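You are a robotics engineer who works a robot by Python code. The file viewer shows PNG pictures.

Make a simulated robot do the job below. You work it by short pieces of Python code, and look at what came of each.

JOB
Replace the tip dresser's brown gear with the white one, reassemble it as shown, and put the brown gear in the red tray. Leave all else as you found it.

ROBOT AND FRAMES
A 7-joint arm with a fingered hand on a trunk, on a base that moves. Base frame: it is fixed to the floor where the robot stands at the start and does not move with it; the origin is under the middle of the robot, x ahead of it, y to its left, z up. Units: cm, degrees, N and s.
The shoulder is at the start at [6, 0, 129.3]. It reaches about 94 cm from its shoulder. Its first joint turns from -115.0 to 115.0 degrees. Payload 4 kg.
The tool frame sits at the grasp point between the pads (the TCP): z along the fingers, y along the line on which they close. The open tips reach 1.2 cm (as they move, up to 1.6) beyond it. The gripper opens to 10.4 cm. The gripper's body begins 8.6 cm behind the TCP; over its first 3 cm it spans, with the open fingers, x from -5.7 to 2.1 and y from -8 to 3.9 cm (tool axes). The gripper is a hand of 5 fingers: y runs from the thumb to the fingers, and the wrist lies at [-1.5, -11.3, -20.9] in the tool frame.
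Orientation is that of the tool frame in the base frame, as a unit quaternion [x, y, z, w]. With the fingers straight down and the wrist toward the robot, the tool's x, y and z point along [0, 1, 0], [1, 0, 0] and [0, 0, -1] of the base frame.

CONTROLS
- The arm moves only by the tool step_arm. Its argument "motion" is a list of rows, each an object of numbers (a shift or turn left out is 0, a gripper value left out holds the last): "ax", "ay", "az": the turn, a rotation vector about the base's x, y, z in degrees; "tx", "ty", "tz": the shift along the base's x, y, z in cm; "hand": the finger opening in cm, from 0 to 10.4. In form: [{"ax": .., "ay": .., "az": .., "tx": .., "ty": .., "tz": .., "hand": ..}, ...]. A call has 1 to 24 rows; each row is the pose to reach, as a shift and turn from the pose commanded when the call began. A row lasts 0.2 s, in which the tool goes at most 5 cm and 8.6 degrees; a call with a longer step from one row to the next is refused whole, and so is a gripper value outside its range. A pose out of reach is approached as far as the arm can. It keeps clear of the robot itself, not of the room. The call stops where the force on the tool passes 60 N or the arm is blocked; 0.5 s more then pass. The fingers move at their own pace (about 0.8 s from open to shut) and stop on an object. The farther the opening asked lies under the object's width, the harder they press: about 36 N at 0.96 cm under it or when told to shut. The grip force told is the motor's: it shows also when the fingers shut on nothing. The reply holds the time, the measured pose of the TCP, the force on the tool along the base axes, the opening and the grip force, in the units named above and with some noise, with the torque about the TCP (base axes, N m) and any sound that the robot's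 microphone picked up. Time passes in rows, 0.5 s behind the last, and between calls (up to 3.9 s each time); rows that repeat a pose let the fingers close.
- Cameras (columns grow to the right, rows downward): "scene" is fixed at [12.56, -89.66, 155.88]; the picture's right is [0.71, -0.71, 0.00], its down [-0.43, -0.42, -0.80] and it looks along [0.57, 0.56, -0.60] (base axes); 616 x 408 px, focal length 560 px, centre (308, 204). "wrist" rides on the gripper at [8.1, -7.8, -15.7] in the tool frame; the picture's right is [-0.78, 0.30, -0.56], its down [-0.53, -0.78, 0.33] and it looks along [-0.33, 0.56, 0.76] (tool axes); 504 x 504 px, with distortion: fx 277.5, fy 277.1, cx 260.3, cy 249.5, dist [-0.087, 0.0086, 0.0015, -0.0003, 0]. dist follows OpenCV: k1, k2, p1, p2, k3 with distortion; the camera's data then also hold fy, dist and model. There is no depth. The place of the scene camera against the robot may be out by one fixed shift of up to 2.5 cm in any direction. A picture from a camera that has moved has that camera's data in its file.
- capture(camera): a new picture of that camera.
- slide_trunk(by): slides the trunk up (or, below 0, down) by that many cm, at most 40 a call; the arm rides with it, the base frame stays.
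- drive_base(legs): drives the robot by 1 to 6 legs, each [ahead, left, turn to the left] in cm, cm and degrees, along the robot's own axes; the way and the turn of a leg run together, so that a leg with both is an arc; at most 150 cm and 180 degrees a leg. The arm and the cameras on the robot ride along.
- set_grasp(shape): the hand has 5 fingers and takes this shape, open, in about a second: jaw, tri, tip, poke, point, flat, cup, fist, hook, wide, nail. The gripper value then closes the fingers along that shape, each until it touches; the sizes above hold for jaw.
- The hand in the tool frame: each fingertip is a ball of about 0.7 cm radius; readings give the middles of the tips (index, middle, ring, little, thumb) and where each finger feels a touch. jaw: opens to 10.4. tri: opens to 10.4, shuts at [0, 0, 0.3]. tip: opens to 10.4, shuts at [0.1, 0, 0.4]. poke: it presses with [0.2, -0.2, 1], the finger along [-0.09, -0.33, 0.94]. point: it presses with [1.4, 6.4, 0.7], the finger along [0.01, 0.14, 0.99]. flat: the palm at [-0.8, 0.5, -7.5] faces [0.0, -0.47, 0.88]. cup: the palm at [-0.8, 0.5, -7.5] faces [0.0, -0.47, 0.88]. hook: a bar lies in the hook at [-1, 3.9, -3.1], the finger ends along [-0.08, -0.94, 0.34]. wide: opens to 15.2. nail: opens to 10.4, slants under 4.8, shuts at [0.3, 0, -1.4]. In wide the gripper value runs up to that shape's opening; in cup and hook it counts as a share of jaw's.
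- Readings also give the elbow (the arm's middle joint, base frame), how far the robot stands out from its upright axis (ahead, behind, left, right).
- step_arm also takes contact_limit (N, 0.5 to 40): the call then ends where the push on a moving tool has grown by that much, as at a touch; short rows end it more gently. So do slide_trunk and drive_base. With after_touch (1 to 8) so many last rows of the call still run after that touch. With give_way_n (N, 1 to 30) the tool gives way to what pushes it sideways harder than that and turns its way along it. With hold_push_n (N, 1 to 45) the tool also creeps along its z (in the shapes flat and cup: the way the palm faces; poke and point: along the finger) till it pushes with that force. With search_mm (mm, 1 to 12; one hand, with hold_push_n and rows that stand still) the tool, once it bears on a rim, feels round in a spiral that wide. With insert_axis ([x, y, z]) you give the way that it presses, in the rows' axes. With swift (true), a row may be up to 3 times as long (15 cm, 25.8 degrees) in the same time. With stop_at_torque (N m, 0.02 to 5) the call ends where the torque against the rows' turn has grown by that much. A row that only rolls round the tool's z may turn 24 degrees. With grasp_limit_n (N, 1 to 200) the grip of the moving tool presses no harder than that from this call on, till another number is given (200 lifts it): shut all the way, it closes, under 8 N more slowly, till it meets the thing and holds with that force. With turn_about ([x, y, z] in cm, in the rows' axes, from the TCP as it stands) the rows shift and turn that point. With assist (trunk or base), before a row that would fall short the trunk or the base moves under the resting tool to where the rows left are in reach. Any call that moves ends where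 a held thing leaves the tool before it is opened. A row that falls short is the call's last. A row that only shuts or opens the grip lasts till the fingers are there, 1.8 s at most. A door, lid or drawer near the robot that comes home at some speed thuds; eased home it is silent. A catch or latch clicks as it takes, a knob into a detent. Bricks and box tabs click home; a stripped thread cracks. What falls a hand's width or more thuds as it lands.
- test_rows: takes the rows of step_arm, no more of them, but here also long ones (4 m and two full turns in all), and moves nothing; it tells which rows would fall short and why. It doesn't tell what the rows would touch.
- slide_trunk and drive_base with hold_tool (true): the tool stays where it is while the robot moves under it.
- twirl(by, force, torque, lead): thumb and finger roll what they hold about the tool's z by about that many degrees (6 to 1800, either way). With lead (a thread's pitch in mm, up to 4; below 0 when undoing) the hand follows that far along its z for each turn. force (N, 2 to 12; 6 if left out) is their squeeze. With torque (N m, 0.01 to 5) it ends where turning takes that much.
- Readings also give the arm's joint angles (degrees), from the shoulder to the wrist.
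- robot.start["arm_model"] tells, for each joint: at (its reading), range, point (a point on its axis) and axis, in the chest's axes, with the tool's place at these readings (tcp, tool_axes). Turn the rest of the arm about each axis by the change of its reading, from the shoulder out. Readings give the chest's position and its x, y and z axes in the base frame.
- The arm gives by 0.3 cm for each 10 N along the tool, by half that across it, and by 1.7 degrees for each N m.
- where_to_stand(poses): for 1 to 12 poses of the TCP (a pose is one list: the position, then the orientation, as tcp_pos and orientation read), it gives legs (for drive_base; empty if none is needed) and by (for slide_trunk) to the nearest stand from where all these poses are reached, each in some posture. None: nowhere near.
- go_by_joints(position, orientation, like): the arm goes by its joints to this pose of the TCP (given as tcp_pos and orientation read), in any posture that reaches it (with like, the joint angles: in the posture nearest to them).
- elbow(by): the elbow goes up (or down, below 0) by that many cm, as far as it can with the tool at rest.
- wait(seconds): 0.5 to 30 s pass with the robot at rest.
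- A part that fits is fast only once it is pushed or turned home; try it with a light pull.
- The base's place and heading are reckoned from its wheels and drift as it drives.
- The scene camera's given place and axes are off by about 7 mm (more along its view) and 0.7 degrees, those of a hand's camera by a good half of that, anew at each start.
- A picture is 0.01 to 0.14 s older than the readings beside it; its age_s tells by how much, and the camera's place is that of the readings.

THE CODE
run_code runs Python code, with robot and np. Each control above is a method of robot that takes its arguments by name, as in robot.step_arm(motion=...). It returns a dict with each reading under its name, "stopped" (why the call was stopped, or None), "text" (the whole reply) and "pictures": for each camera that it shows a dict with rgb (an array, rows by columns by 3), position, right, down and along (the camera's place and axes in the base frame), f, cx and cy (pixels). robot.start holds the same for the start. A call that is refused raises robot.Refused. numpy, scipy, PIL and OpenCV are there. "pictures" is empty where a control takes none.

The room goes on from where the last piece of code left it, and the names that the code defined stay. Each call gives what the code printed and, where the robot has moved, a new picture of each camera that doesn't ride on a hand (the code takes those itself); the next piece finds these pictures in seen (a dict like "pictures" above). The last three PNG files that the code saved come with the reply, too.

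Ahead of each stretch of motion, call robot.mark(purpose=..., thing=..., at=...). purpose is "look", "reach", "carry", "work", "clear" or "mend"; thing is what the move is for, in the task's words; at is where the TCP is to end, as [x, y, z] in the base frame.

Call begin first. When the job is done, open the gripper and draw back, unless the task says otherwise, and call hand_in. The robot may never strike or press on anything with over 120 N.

Request:
begin()

```text
The code runs in /workdir/runs/start0.
time: 0.0
tcp_pos: [23.05, -37.82, 104.83]
orientation: [0.707, 0.707, -0.001, 0.0]
ft_force: [-0.2, -0.1, 0.5]
wrist_torque: [-0.01, 0.04, -0.01]
opening: 10.39
gripper_force: 0.0
shape: jaw
fingertips: [[0.61, 5.77, 0.23], [-1.08, 5.99, 0.36], [-2.8, 5.89, 0.07], [-4.3, 5.75, -1.9], [-0.05, -5.93, 0.26]]
joint angles: [96.7, 41.3, 18.3, 110.6, -132.3, -34.4, 55.7]
elbow: [3.03, -23.14, 155.49]
trunk travel left (down, up): [-87.3, 11.7]
robot x, y, heading: [0.15, -0.11, 0.3]
stands out: [30.7, 27.6, 27.6, 45.4]
chest position: [0.04, -0.08, 129.17]
chest axes: [[1.0, 0.0, -0.0001], [0.0, 1.0, 0.0009], [0.0001, -0.0009, 1.0]]
at 0 s; pictures: scene
```

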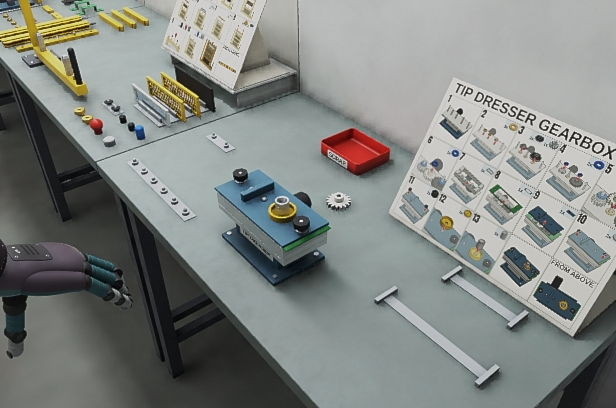

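```python
from PIL import Image
import cv2, json
s=robot.start
for k,v in s.items():
    if k!='pictures': print(k, v)
for k,p in s['pictures'].items():
    print(k,{a:b for a,b in p.items() if a!='rgb'})
def save(img,name,box=None,z=1):
    im=Image.fromarray(img)
    if box: im=im.crop(box)
    im=im.resize((int(im.width*z),int(im.height*z)),Image.LANCZOS)
    im.save(name)
sc=robot.capture(camera='scene')
print(sc.keys())
S=sc['pictures']['scene']
save(S['rgb'],'a.png',(380,70,616,350),5)
save(S['rgb'],'b.png',(190,110,400,300),6)
w=robot.capture(camera='wrist')
W=w['pictures']['wrist']
print({a:b for a,b in W.items() if a!='rgb'})
save(W['rgb'],'c.png',None,2)
```

```text
stopped None
text time: 0.0
tcp_pos: [23.05, -37.82, 104.83]
orientation: [0.707, 0.707, -0.001, 0.0]
ft_force: [-0.2, -0.1, 0.5]
wrist_torque: [-0.01, 0.04, -0.01]
opening: 10.39
gripper_force: 0.0
shape: jaw
fingertips: [[0.61, 5.77, 0.23], [-1.08, 5.99, 0.36], [-2.8, 5.89, 0.07], [-4.3, 5.75, -1.9], [-0.05, -5.93, 0.26]]
joint angles: [96.7, 41.3, 18.3, 110.6, -132.3, -34.4, 55.7]
elbow: [3.03, -23.14, 155.49]
trunk travel left (down, up): [-87.3, 11.7]
robot x, y, heading: [0.15, -0.11, 0.3]
stands out: [30.7, 27.6, 27.6, 45.4]
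chest position: [0.04, -0.08, 129.17]
chest axes: [[1.0, 0.0, -0.0001], [0.0, 1.0, 0.0009], [0.0001, -0.0009, 1.0]]
time 0.0
tcp_pos [23.05, -37.82, 104.83]
orientation [0.707, 0.707, -0.001, 0.0]
ft_force [-0.2, -0.1, 0.5]
wrist_torque [-0.01, 0.04, -0.01]
opening 10.39
gripper_force 0.0
shape jaw
fingertips [[0.61, 5.77, 0.23], [-1.08, 5.99, 0.36], [-2.8, 5.89, 0.07], [-4.3, 5.75, -1.9], [-0.05, -5.93, 0.26]]
joint angles [96.7, 41.3, 18.3, 110.6, -132.3, -34.4, 55.7]
elbow [3.03, -23.14, 155.49]
trunk travel left (down, up) [-87.3, 11.7]
robot x, y, heading [0.15, -0.11, 0.3]
stands out [30.7, 27.6, 27.6, 45.4]
chest position [0.04, -0.08, 129.17]
chest axes [[1.0, 0.0, -0.0001], [0.0, 1.0, 0.0009], [0.0001, -0.0009, 1.0]]
arm_model {'at': [96.71, 41.3, 18.34, 110.57, -132.32, -34.45, 55.67], 'range': [[-112.0, 112.0], [-18.0, 155.0], [-147.0, 147.0], [2.0, 152.0], [-164.0, 164.0], [-115.0, 115.0], [-172.0, 172.0]], 'point': [[5.98, 0.11, -9.99], [5.98, 0.12, 0.01], [5.17, -6.76, 7.91], [3.28, -22.8, 26.33], [5.99, -28.04, 16.81], [11.74, -39.18, -3.43], [15.96, -39.19, -9.01]], 'axis': [[0.0001, -0.0009, -1.0], [0.9931, -0.1169, 0.0002], [-0.0773, -0.6548, 0.7518], [0.9703, 0.124, 0.2077], [0.2418, -0.468, -0.85], [-0.6594, 0.5634, -0.4978], [0.602, -0.0008, -0.7985]], 'slides': [False, False, False, False, False, False, False], 'tcp': [23.1, -37.7, -24.35], 'tool_axes': [[-0.0001, 1.0, -0.0011], [1.0, 0.0001, 0.0003], [0.0003, -0.0011, -1.0]]}
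scene {'position': array([ 12.56, -89.66, 155.88]), 'right': array([ 0.7066, -0.7076,  0.    ]), 'down': array([-0.4255, -0.4249, -0.799 ]), 'along': array([ 0.5654,  0.5646, -0.6013]), 'f': 560.5, 'cx': 308.0, 'cy': 204.0, 'age_s': 0.083}
wrist {'position': array([ 15.44, -29.81, 120.6 ]), 'right': array([ 0.2953, -0.7766,  0.5565]), 'down': array([-0.7775, -0.5338, -0.3325]), 'along': array([ 0.5552, -0.3345, -0.7615]), 'f': 277.5, 'cx': 260.3, 'cy': 249.5, 'fy': 277.1, 'dist': array([-0.087 ,  0.0086,  0.0015, -0.0003,  0.    ]), 'model': 'radial', 'age_s': 0.015}
dict_keys(['stopped', 'text', 'taken', 'pictures'])
{'position': array([ 15.44, -29.81, 120.6 ]), 'right': array([ 0.2953, -0.7766,  0.5565]), 'down': array([-0.7775, -0.5338, -0.3325]), 'along': array([ 0.5552, -0.3345, -0.7615]), 'f': 277.5, 'cx': 260.3, 'cy': 249.5, 'fy': 277.1, 'dist': array([-0.087 ,  0.0086,  0.0015, -0.0003,  0.    ]), 'model': 'radial', 'age_s': 0.015}
at 0 s; pictures: a.png, b.png, c.png
```

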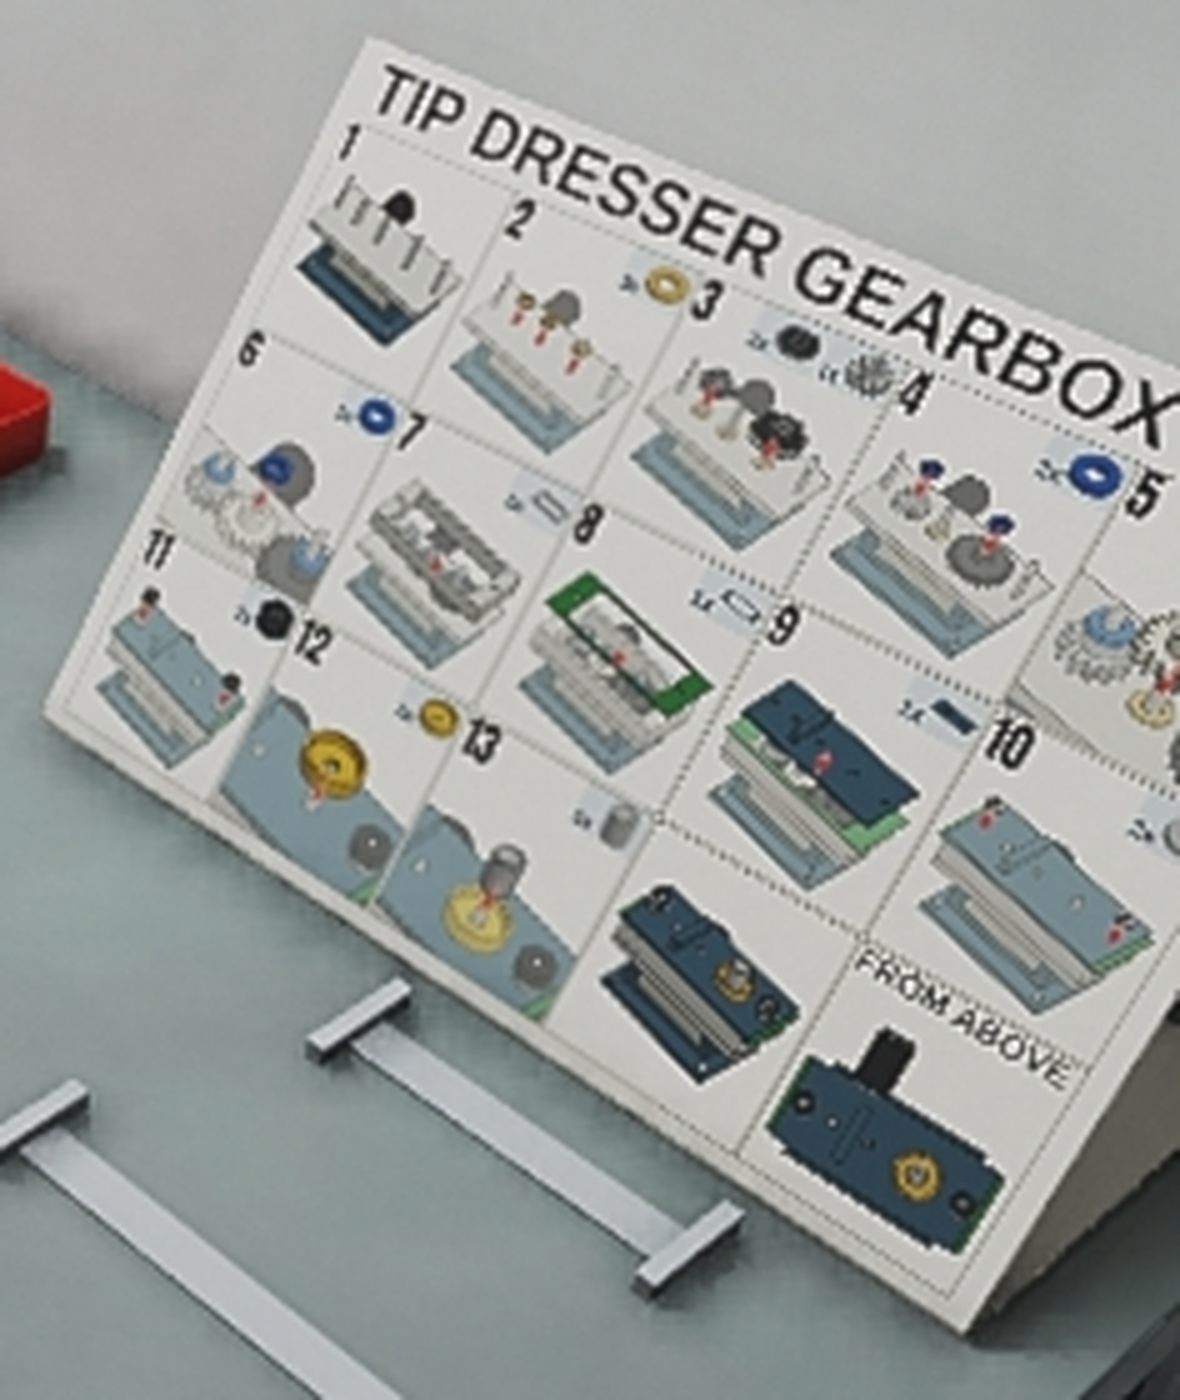

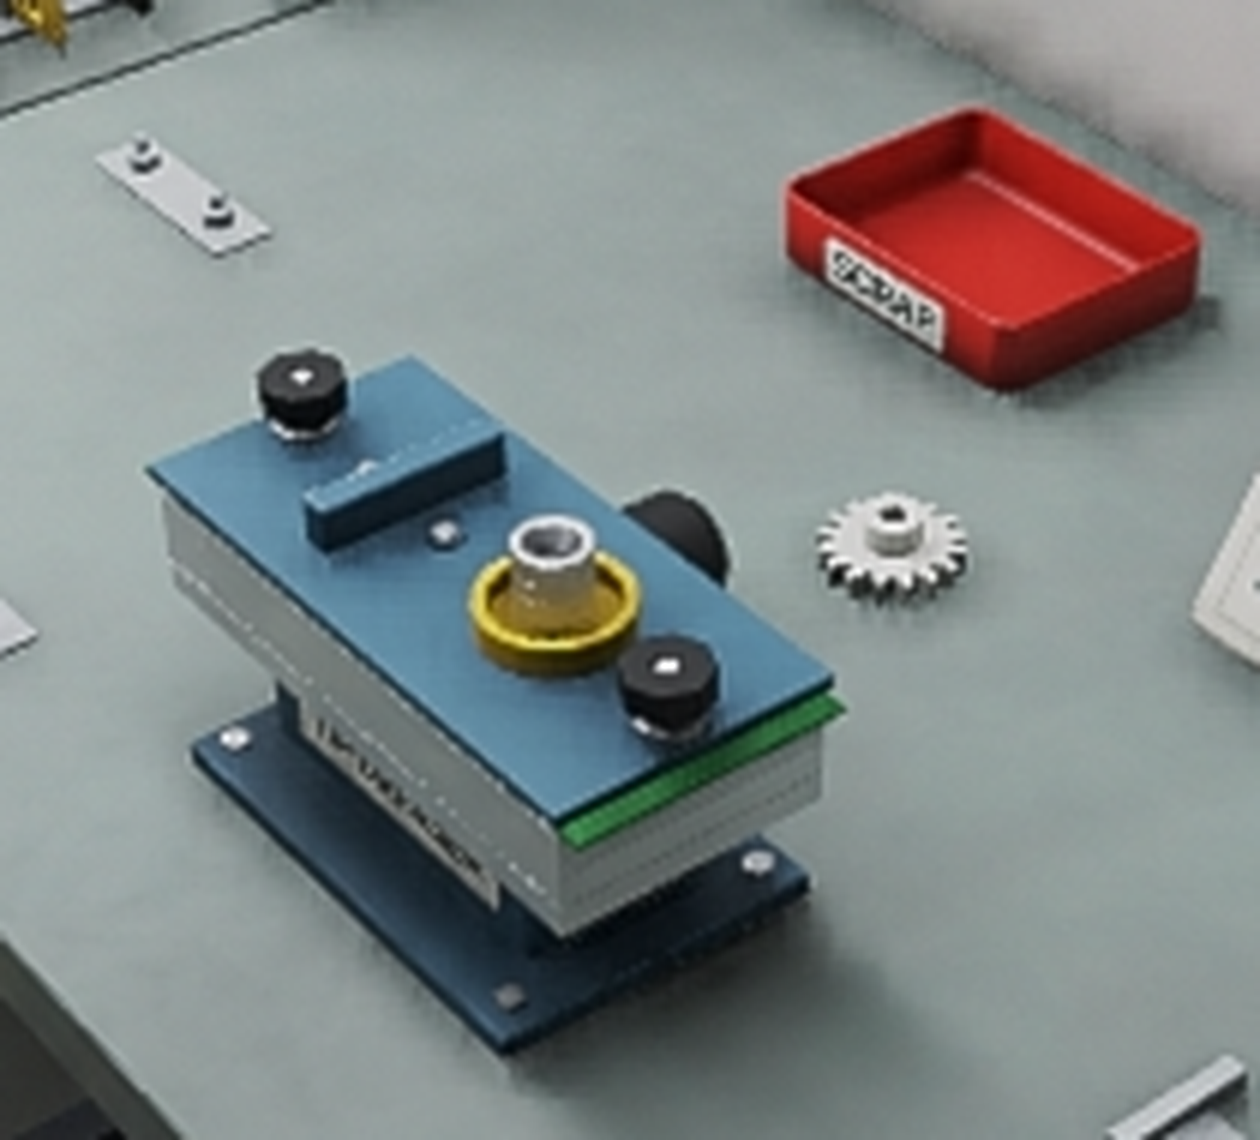

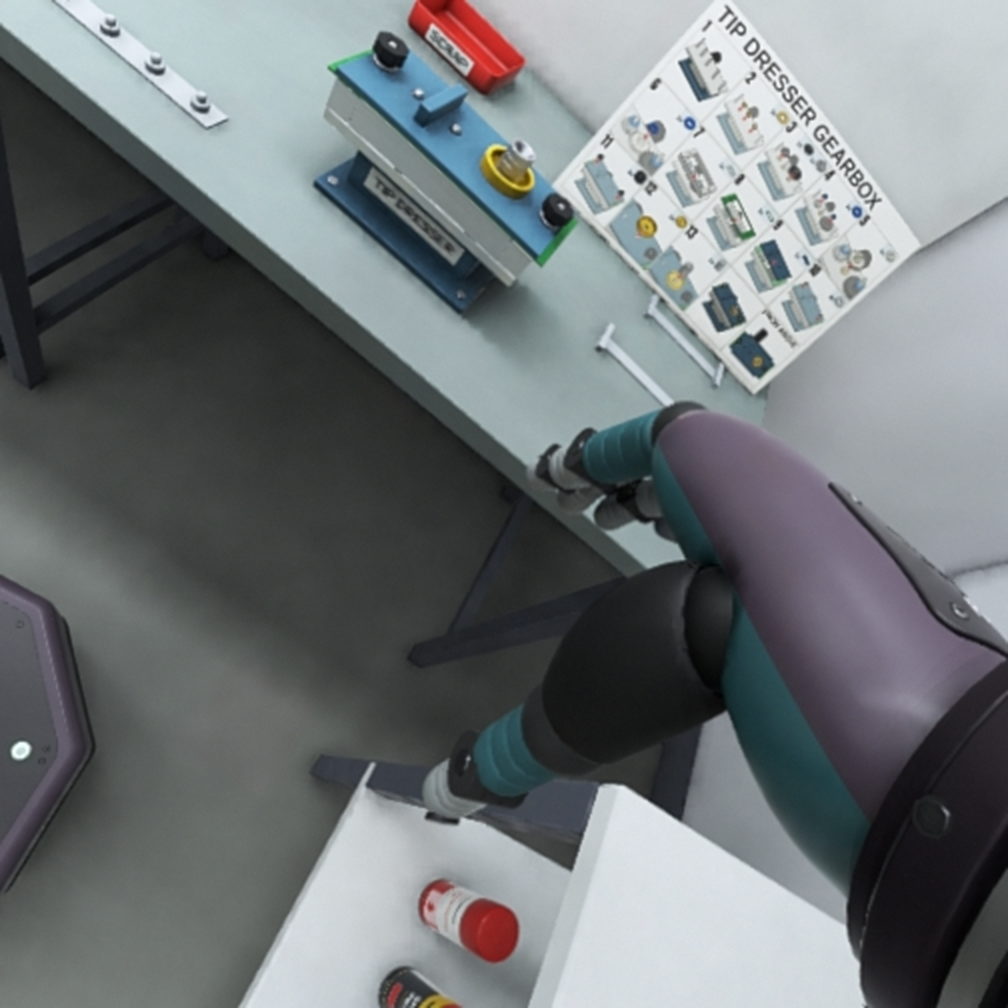

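```python
def cap(cam,n=1):
    ims=[];P=None
    for i in range(n):
        P=robot.capture(camera=cam)['pictures'][cam]
        ims.append(P['rgb'].astype(np.float32))
    P=dict(P); P['rgb']=np.clip(np.mean(ims,0)+.5,0,255).astype(np.uint8); P['fl']=np.mean(ims,0)
    return P
S0=cap('scene',12); W0=cap('wrist',12)
# board corners in scene
src=np.float32([[453.5,77.5],[389,213],[573,336.5],[700,150]])
def rect(img,src,w,h):
    H=cv2.getPerspectiveTransform(np.float32(src),np.float32([[0,0],[0,h],[w,h],[w,0]]))
    return cv2.warpPerspective(img,H,(w,h),flags=cv2.INTER_CUBIC)
srcw=np.float32([[724,0],[553,186],[755,394],[920,243]])/2
Image.fromarray(rect(W0['rgb'],srcw,1500,1100)).save('a.png')
save(S0['rgb'],'b.png',(380,70,616,350),5)
save(S0['rgb'],'c.png',None,2.5)
```

```text
at 0 s; pictures: a.png, b.png, c.png
```

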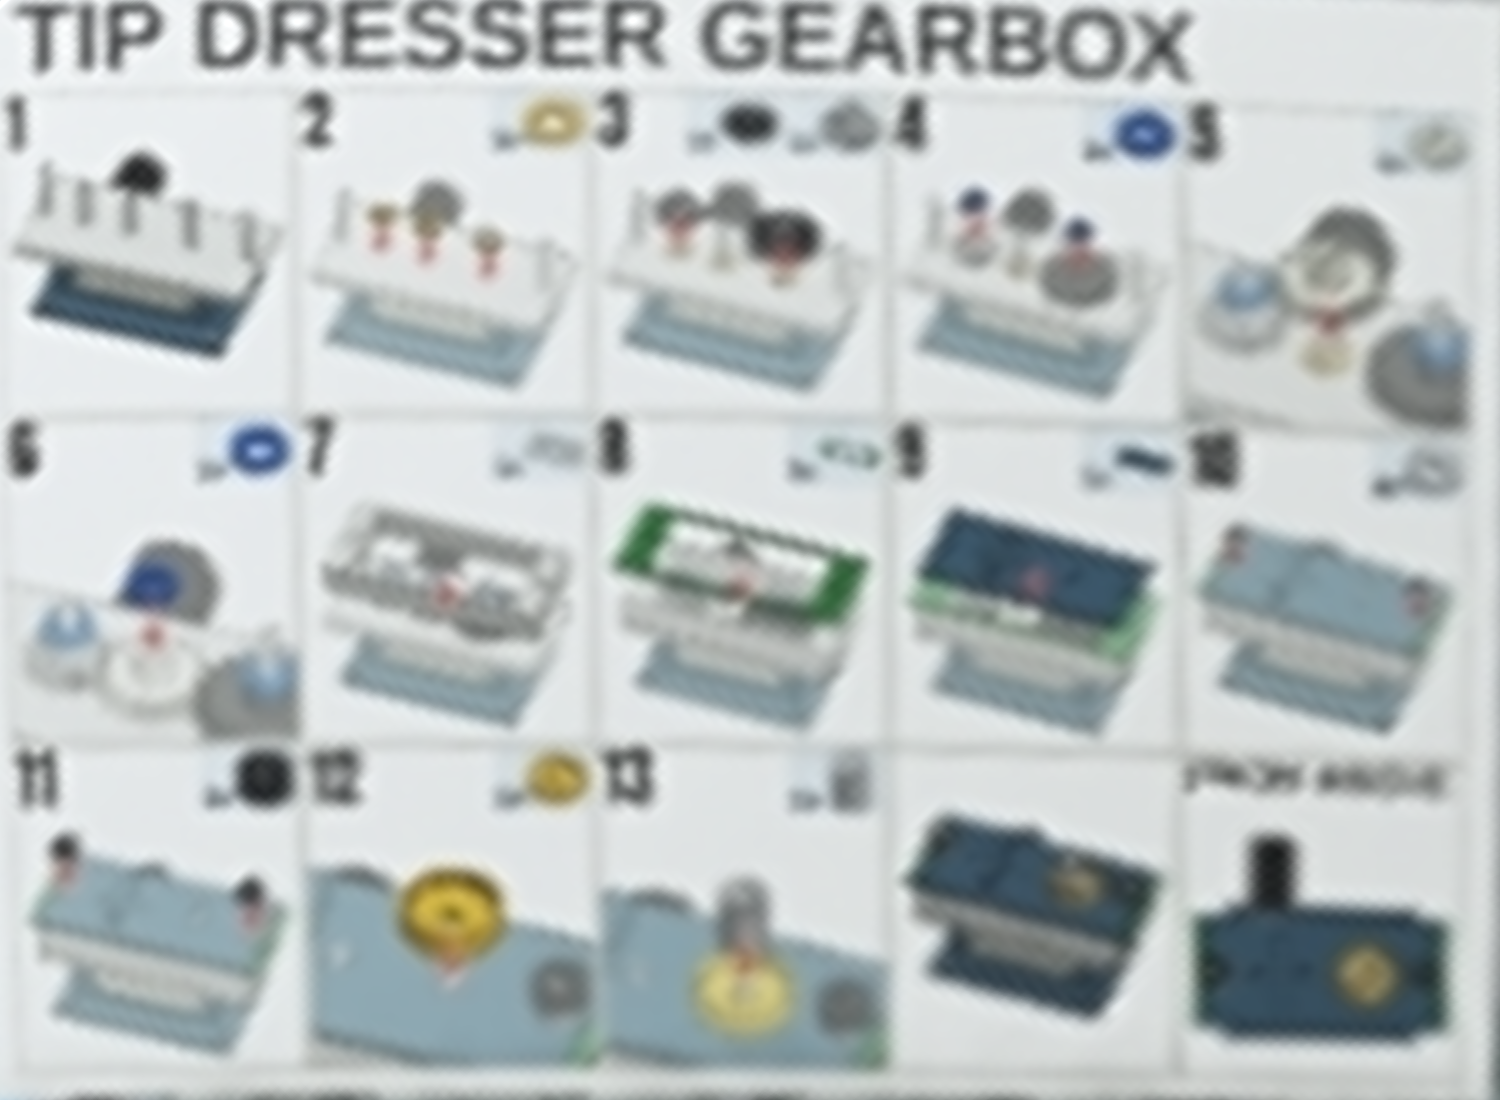

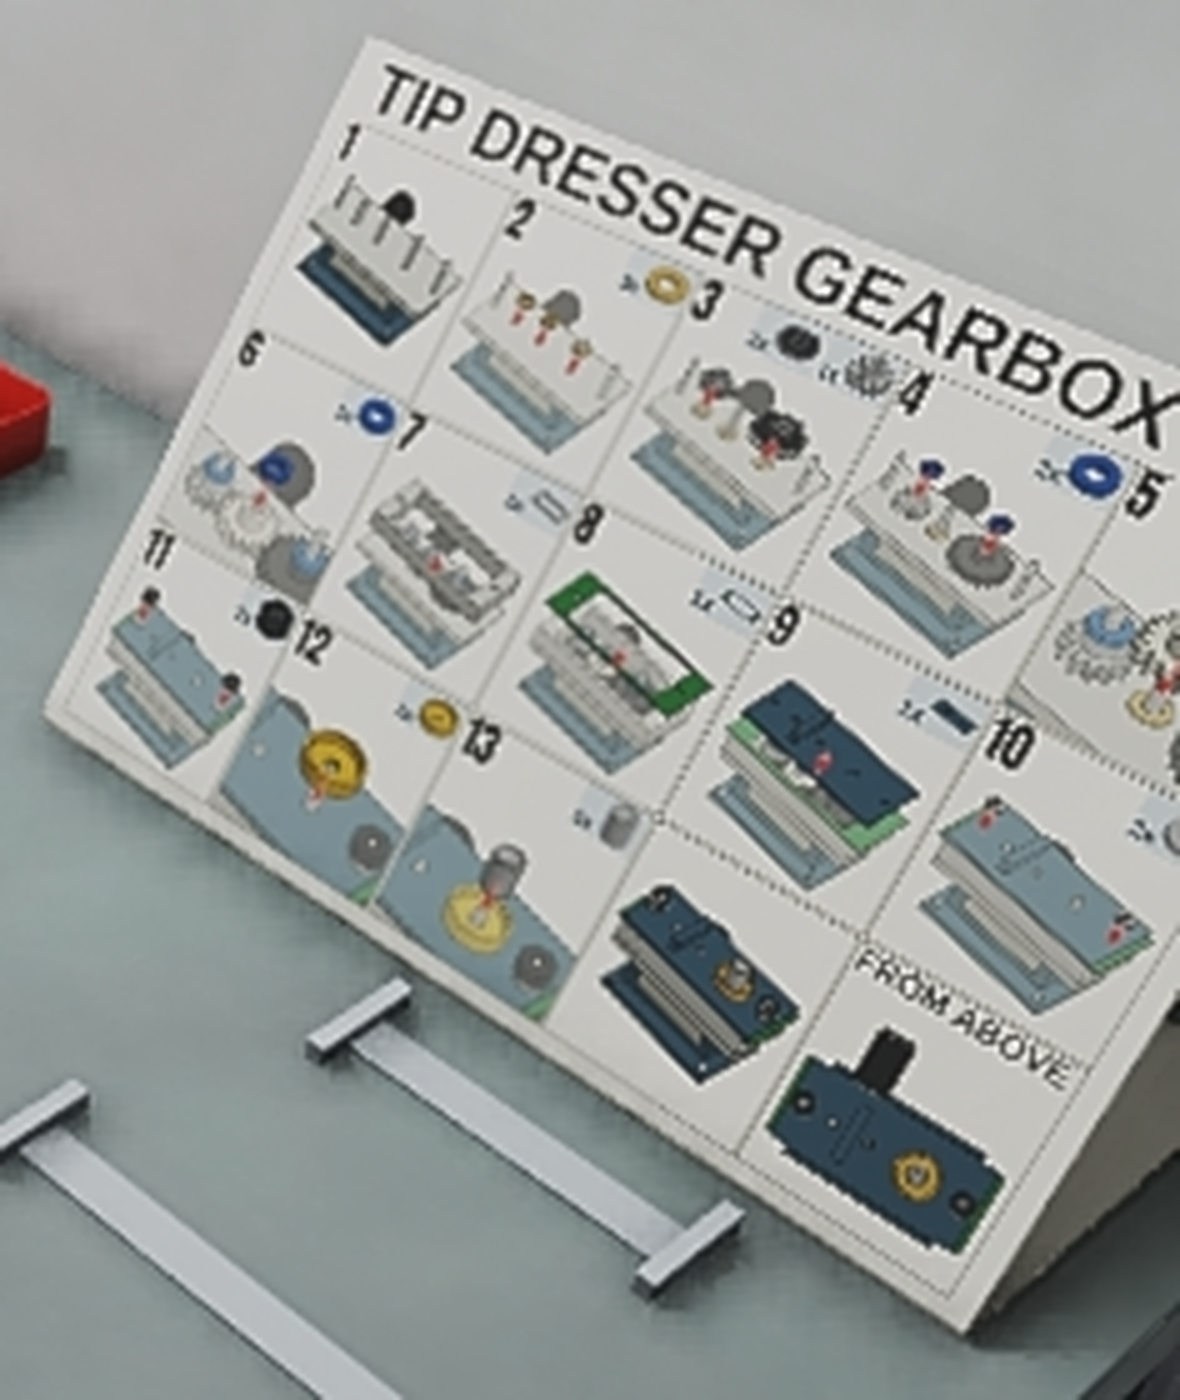

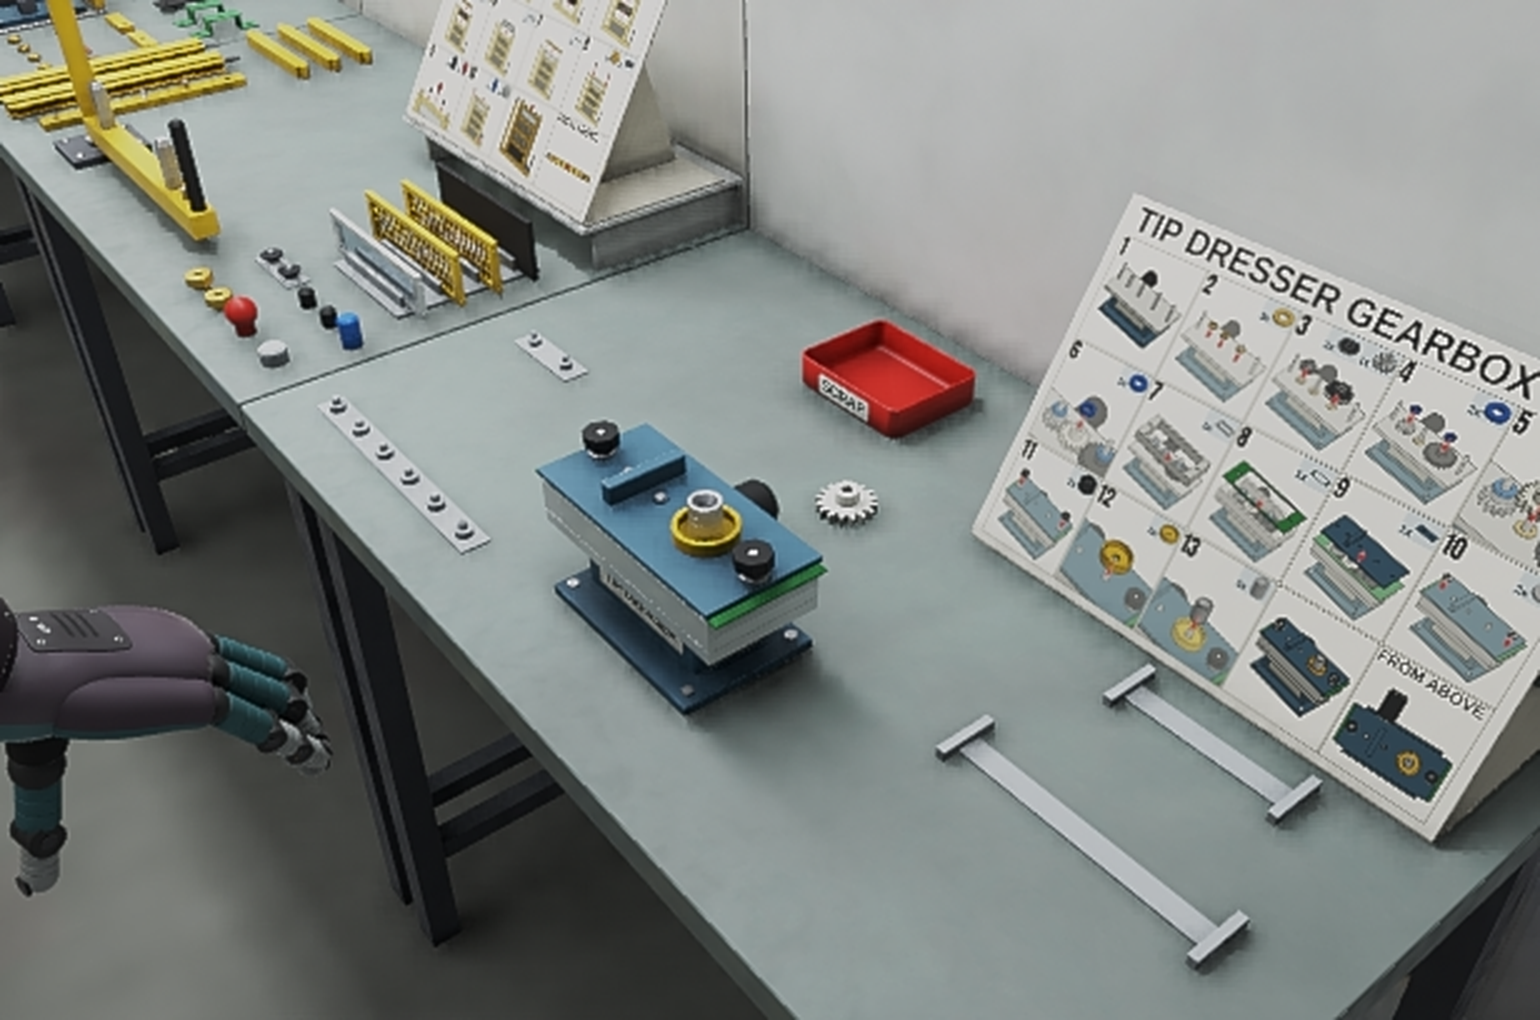

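```python
from scipy.spatial.transform import Rotation as Rot
from scipy.optimize import least_squares
from PIL import ImageDraw
np.set_printoptions(precision=2,suppress=True,linewidth=160)
def Kd(P):
    K=np.array([[P['f'],0,P['cx']],[0,P.get('fy',P['f']),P['cy']],[0,0,1.]])
    return K,np.array(P.get('dist',np.zeros(5)),float)
def camR(P): 
    M=np.array([P['right'],P['down'],P['along']],float)
    u,_,vt=np.linalg.svd(M); return u@vt
def ray(P,uv):
    K,d=Kd(P)
    x=cv2.undistortPointsIter(np.array([[uv]],float),K,d,None,None,(3,50,1e-9))[0,0]
    v=camR(P).T@np.array([x[0],x[1],1.]); return np.array(P['position'],float),v/np.linalg.norm(v)
def proj(P,X):
    K,d=Kd(P); X=np.atleast_2d(np.array(X,float))
    Y=(X-P['position'])@camR(P).T
    return cv2.projectPoints(Y,np.zeros(3),np.zeros(3),K,d)[0][:,0]
def onz(P,uv,z):
    o,v=ray(P,uv); return o+v*(z-o[2])/v[2]
def tri(obs):
    A=np.zeros((3,3));b=np.zeros(3);rs=[ray(P,uv) for P,uv in obs]
    for o,v in rs:
        M=np.eye(3)-np.outer(v,v);A+=M;b+=M@o
    X=np.linalg.solve(A,b)
    return X,[round(float(np.linalg.norm(np.cross(X-o,v))),2) for o,v in rs]
def zoom(P,name,box,z,step=10,pts=None,gamma=1):
    # pixel centre convention: pixel i has coordinate i
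    img=P['rgb'] if isinstance(P,dict) else P
    if gamma!=1: img=(255*(img/255.)**gamma).astype(np.uint8)
    im=Image.fromarray(img).crop(box); im=im.resize((int(im.width*z),int(im.height*z)),Image.BICUBIC)
    d=ImageDraw.Draw(im)
    if step:
        for x in range((box[0]//step+1)*step,box[2],step):
            X=(x+.5-box[0])*z; d.line([X,0,X,8],fill='red'); d.text((X+2,8),str(x),fill='red')
            for y in range((box[1]//step+1)*step,box[3],step):
                Y=(y+.5-box[1])*z; d.point([X,Y],fill='red');d.point([X+1,Y],fill='red');d.point([X,Y+1],fill='red');d.point([X+1,Y+1],fill='red')
        for y in range((box[1]//step+1)*step,box[3],step):
            Y=(y+.5-box[1])*z; d.line([0,Y,8,Y],fill='red'); d.text((10,Y-5),str(y),fill='red')
    if pts is not None:
        for u,v in pts:
            X=(u+.5-box[0])*z;Y=(v+.5-box[1])*z
            d.ellipse([X-1.5,Y-1.5,X+1.5,Y+1.5],fill='magenta')
    im.save(name)
zoom(S0,'a.png',(205,155,365,295),8)
zoom(W0,'b.png',(145,0,305,165),8)
zoom(S0,'c.png',(115,120,255,235),8)
```

```text
at 0 s; pictures: a.png, b.png, c.png
```

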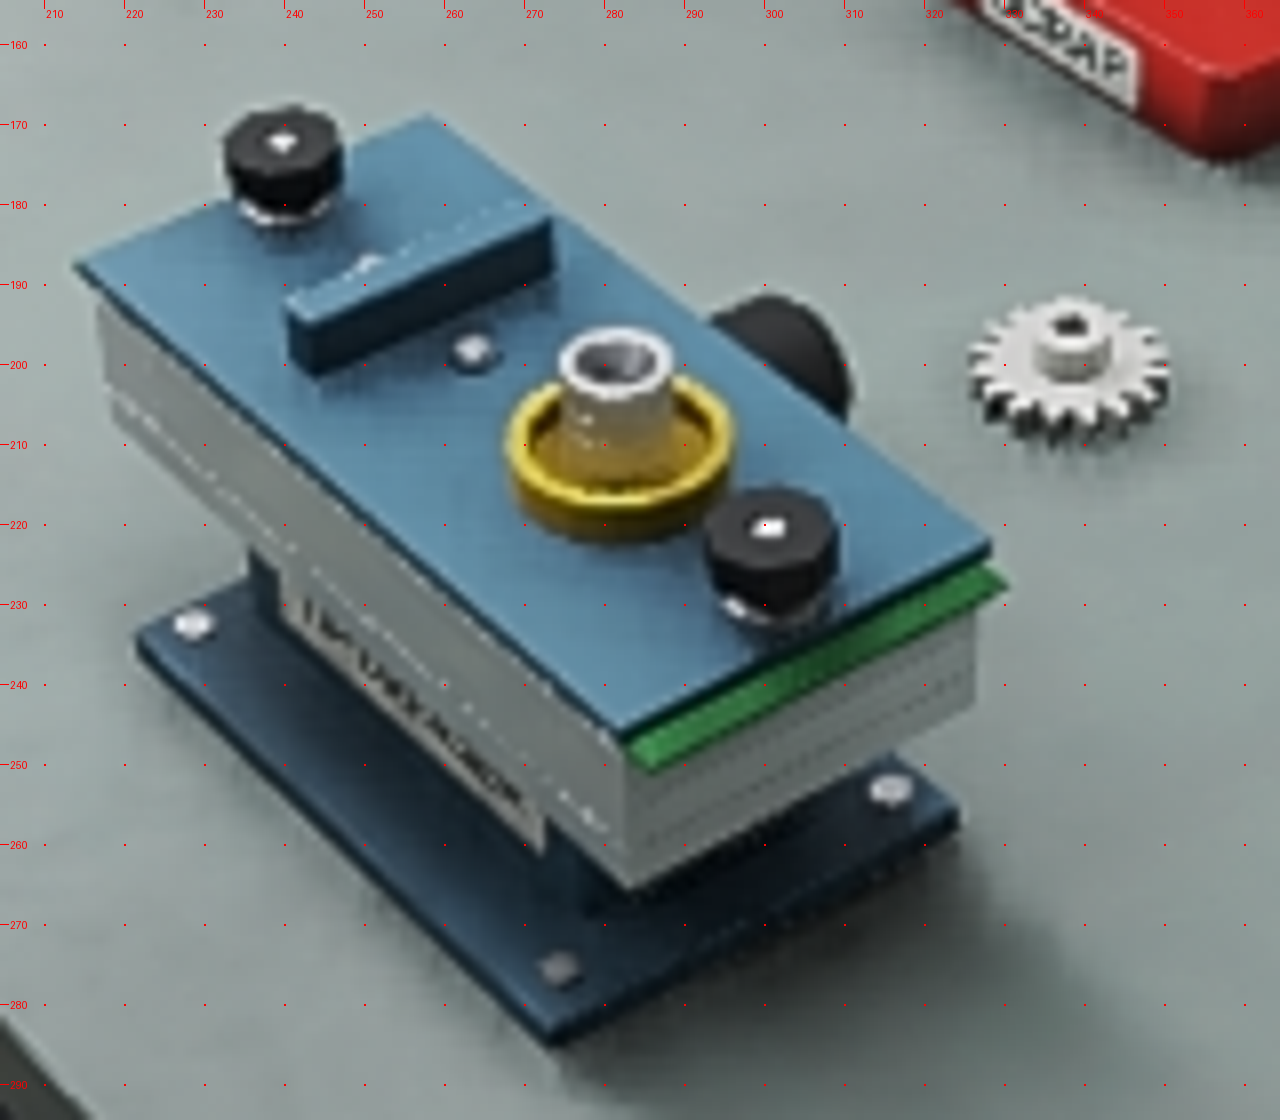

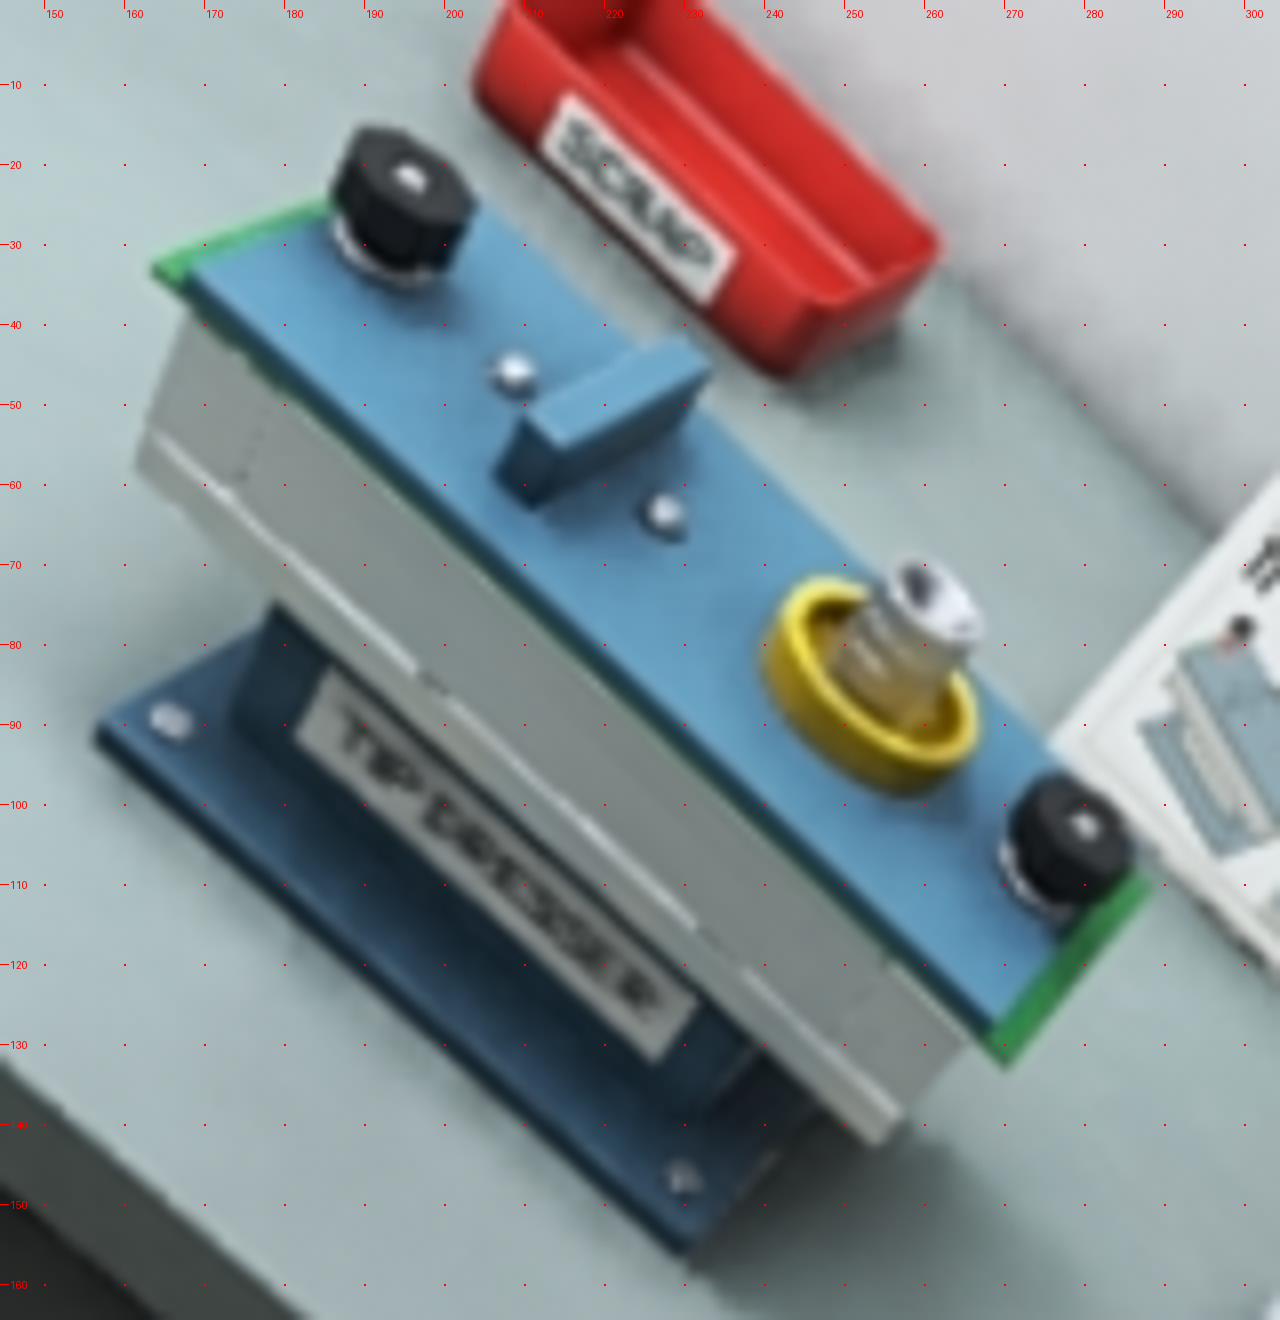

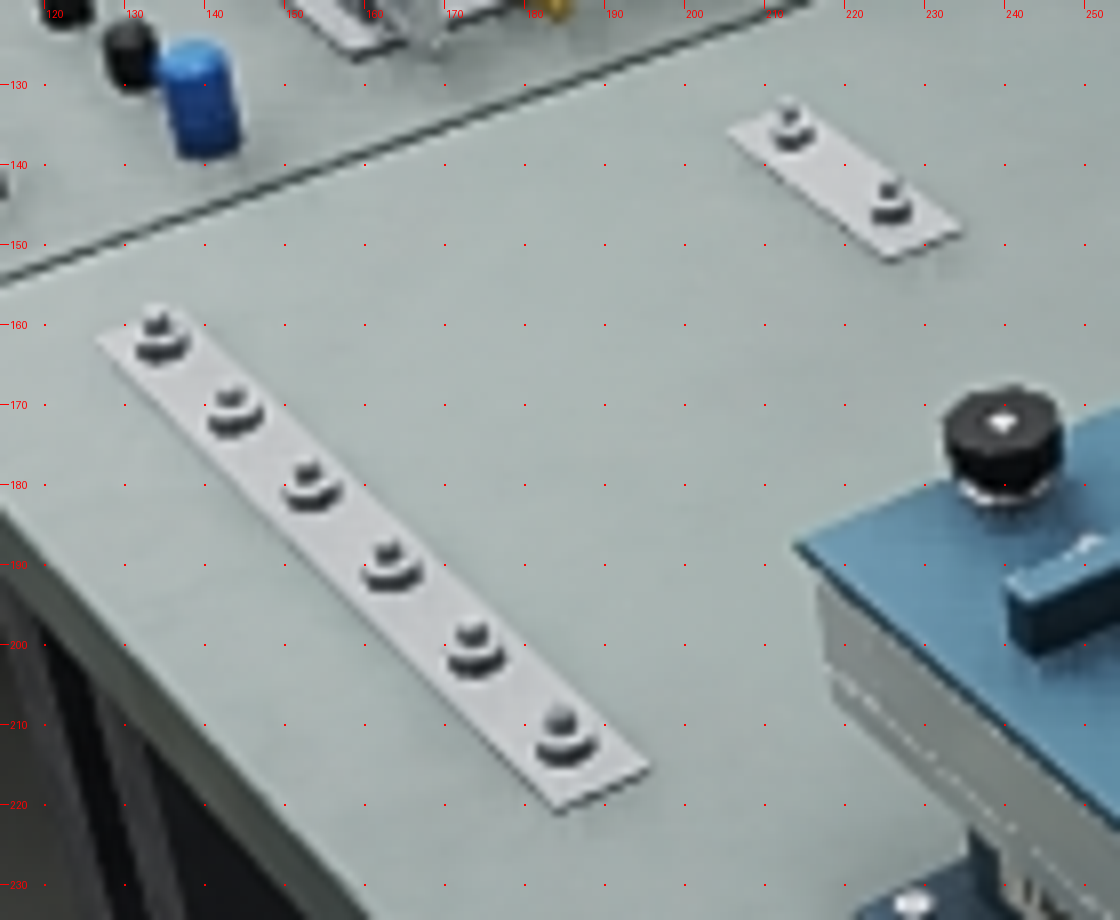

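```python
pairs={'nutL':((239.7,172),(195.7,21.4)),'nutR':((300.5,220.2),(280,102.3)),'shaftM':((263.4,197.8),(227.5,63.3)),
'sleeve':((281.3,199.6),(261.3,74.7)),'covNL':((213.6,187.3),(167.8,33.3)),'covNR':((282,245),(269,127.3)),
'boltNL':((228.6,232.3),(165.8,89.4)),'boltNR':((274.3,275.3),(229.8,146.5)),'handleN':((243.3,194.3),(214.6,55)),'handleF':((273.4,181.6),(233.3,46)),
'gasNR':((285.8,250.7),(270.2,132.8)),'gasFR':((330.4,227.6),(288.3,110)),'plateNR':((283.3,265.6),(254,142.6))}
for k,(a,b) in pairs.items(): print(k,*tri([(S0,a),(W0,b)]))
zoom(W0,'a.png',(10,0,130,80),10)
zoom(W0,'b.png',(280,130,400,220),10)
zoom(S0,'c.png',(365,255,545,395),7)
```

```text
nutL [ 68.63 -14.52  93.5 ] [0.43, 0.43]
nutR [ 65.84 -34.57  94.01] [0.51, 0.51]
shaftM [ 67.35 -22.94  92.08] [0.5, 0.5]
sleeve [ 66.53 -28.97  95.21] [0.52, 0.52]
covNL [ 63.28 -12.67  91.49] [0.46, 0.46]
covNR [ 60.49 -35.41  91.97] [0.59, 0.59]
boltNL [ 63.29 -15.95  81.76] [0.52, 0.52]
boltNR [ 61.1  -32.19  82.2 ] [0.55, 0.55]
handleN [ 64.27 -20.82  93.41] [0.49, 0.49]
handleF [ 71.1  -21.75  93.44] [0.49, 0.49]
gasNR [ 60.55 -36.26  91.19] [0.56, 0.56]
gasFR [ 70.62 -37.38  91.31] [0.42, 0.42]
plateNR [ 60.7  -35.29  87.02] [0.52, 0.52]
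at 0 s; pictures: a.png, b.png, c.png
```

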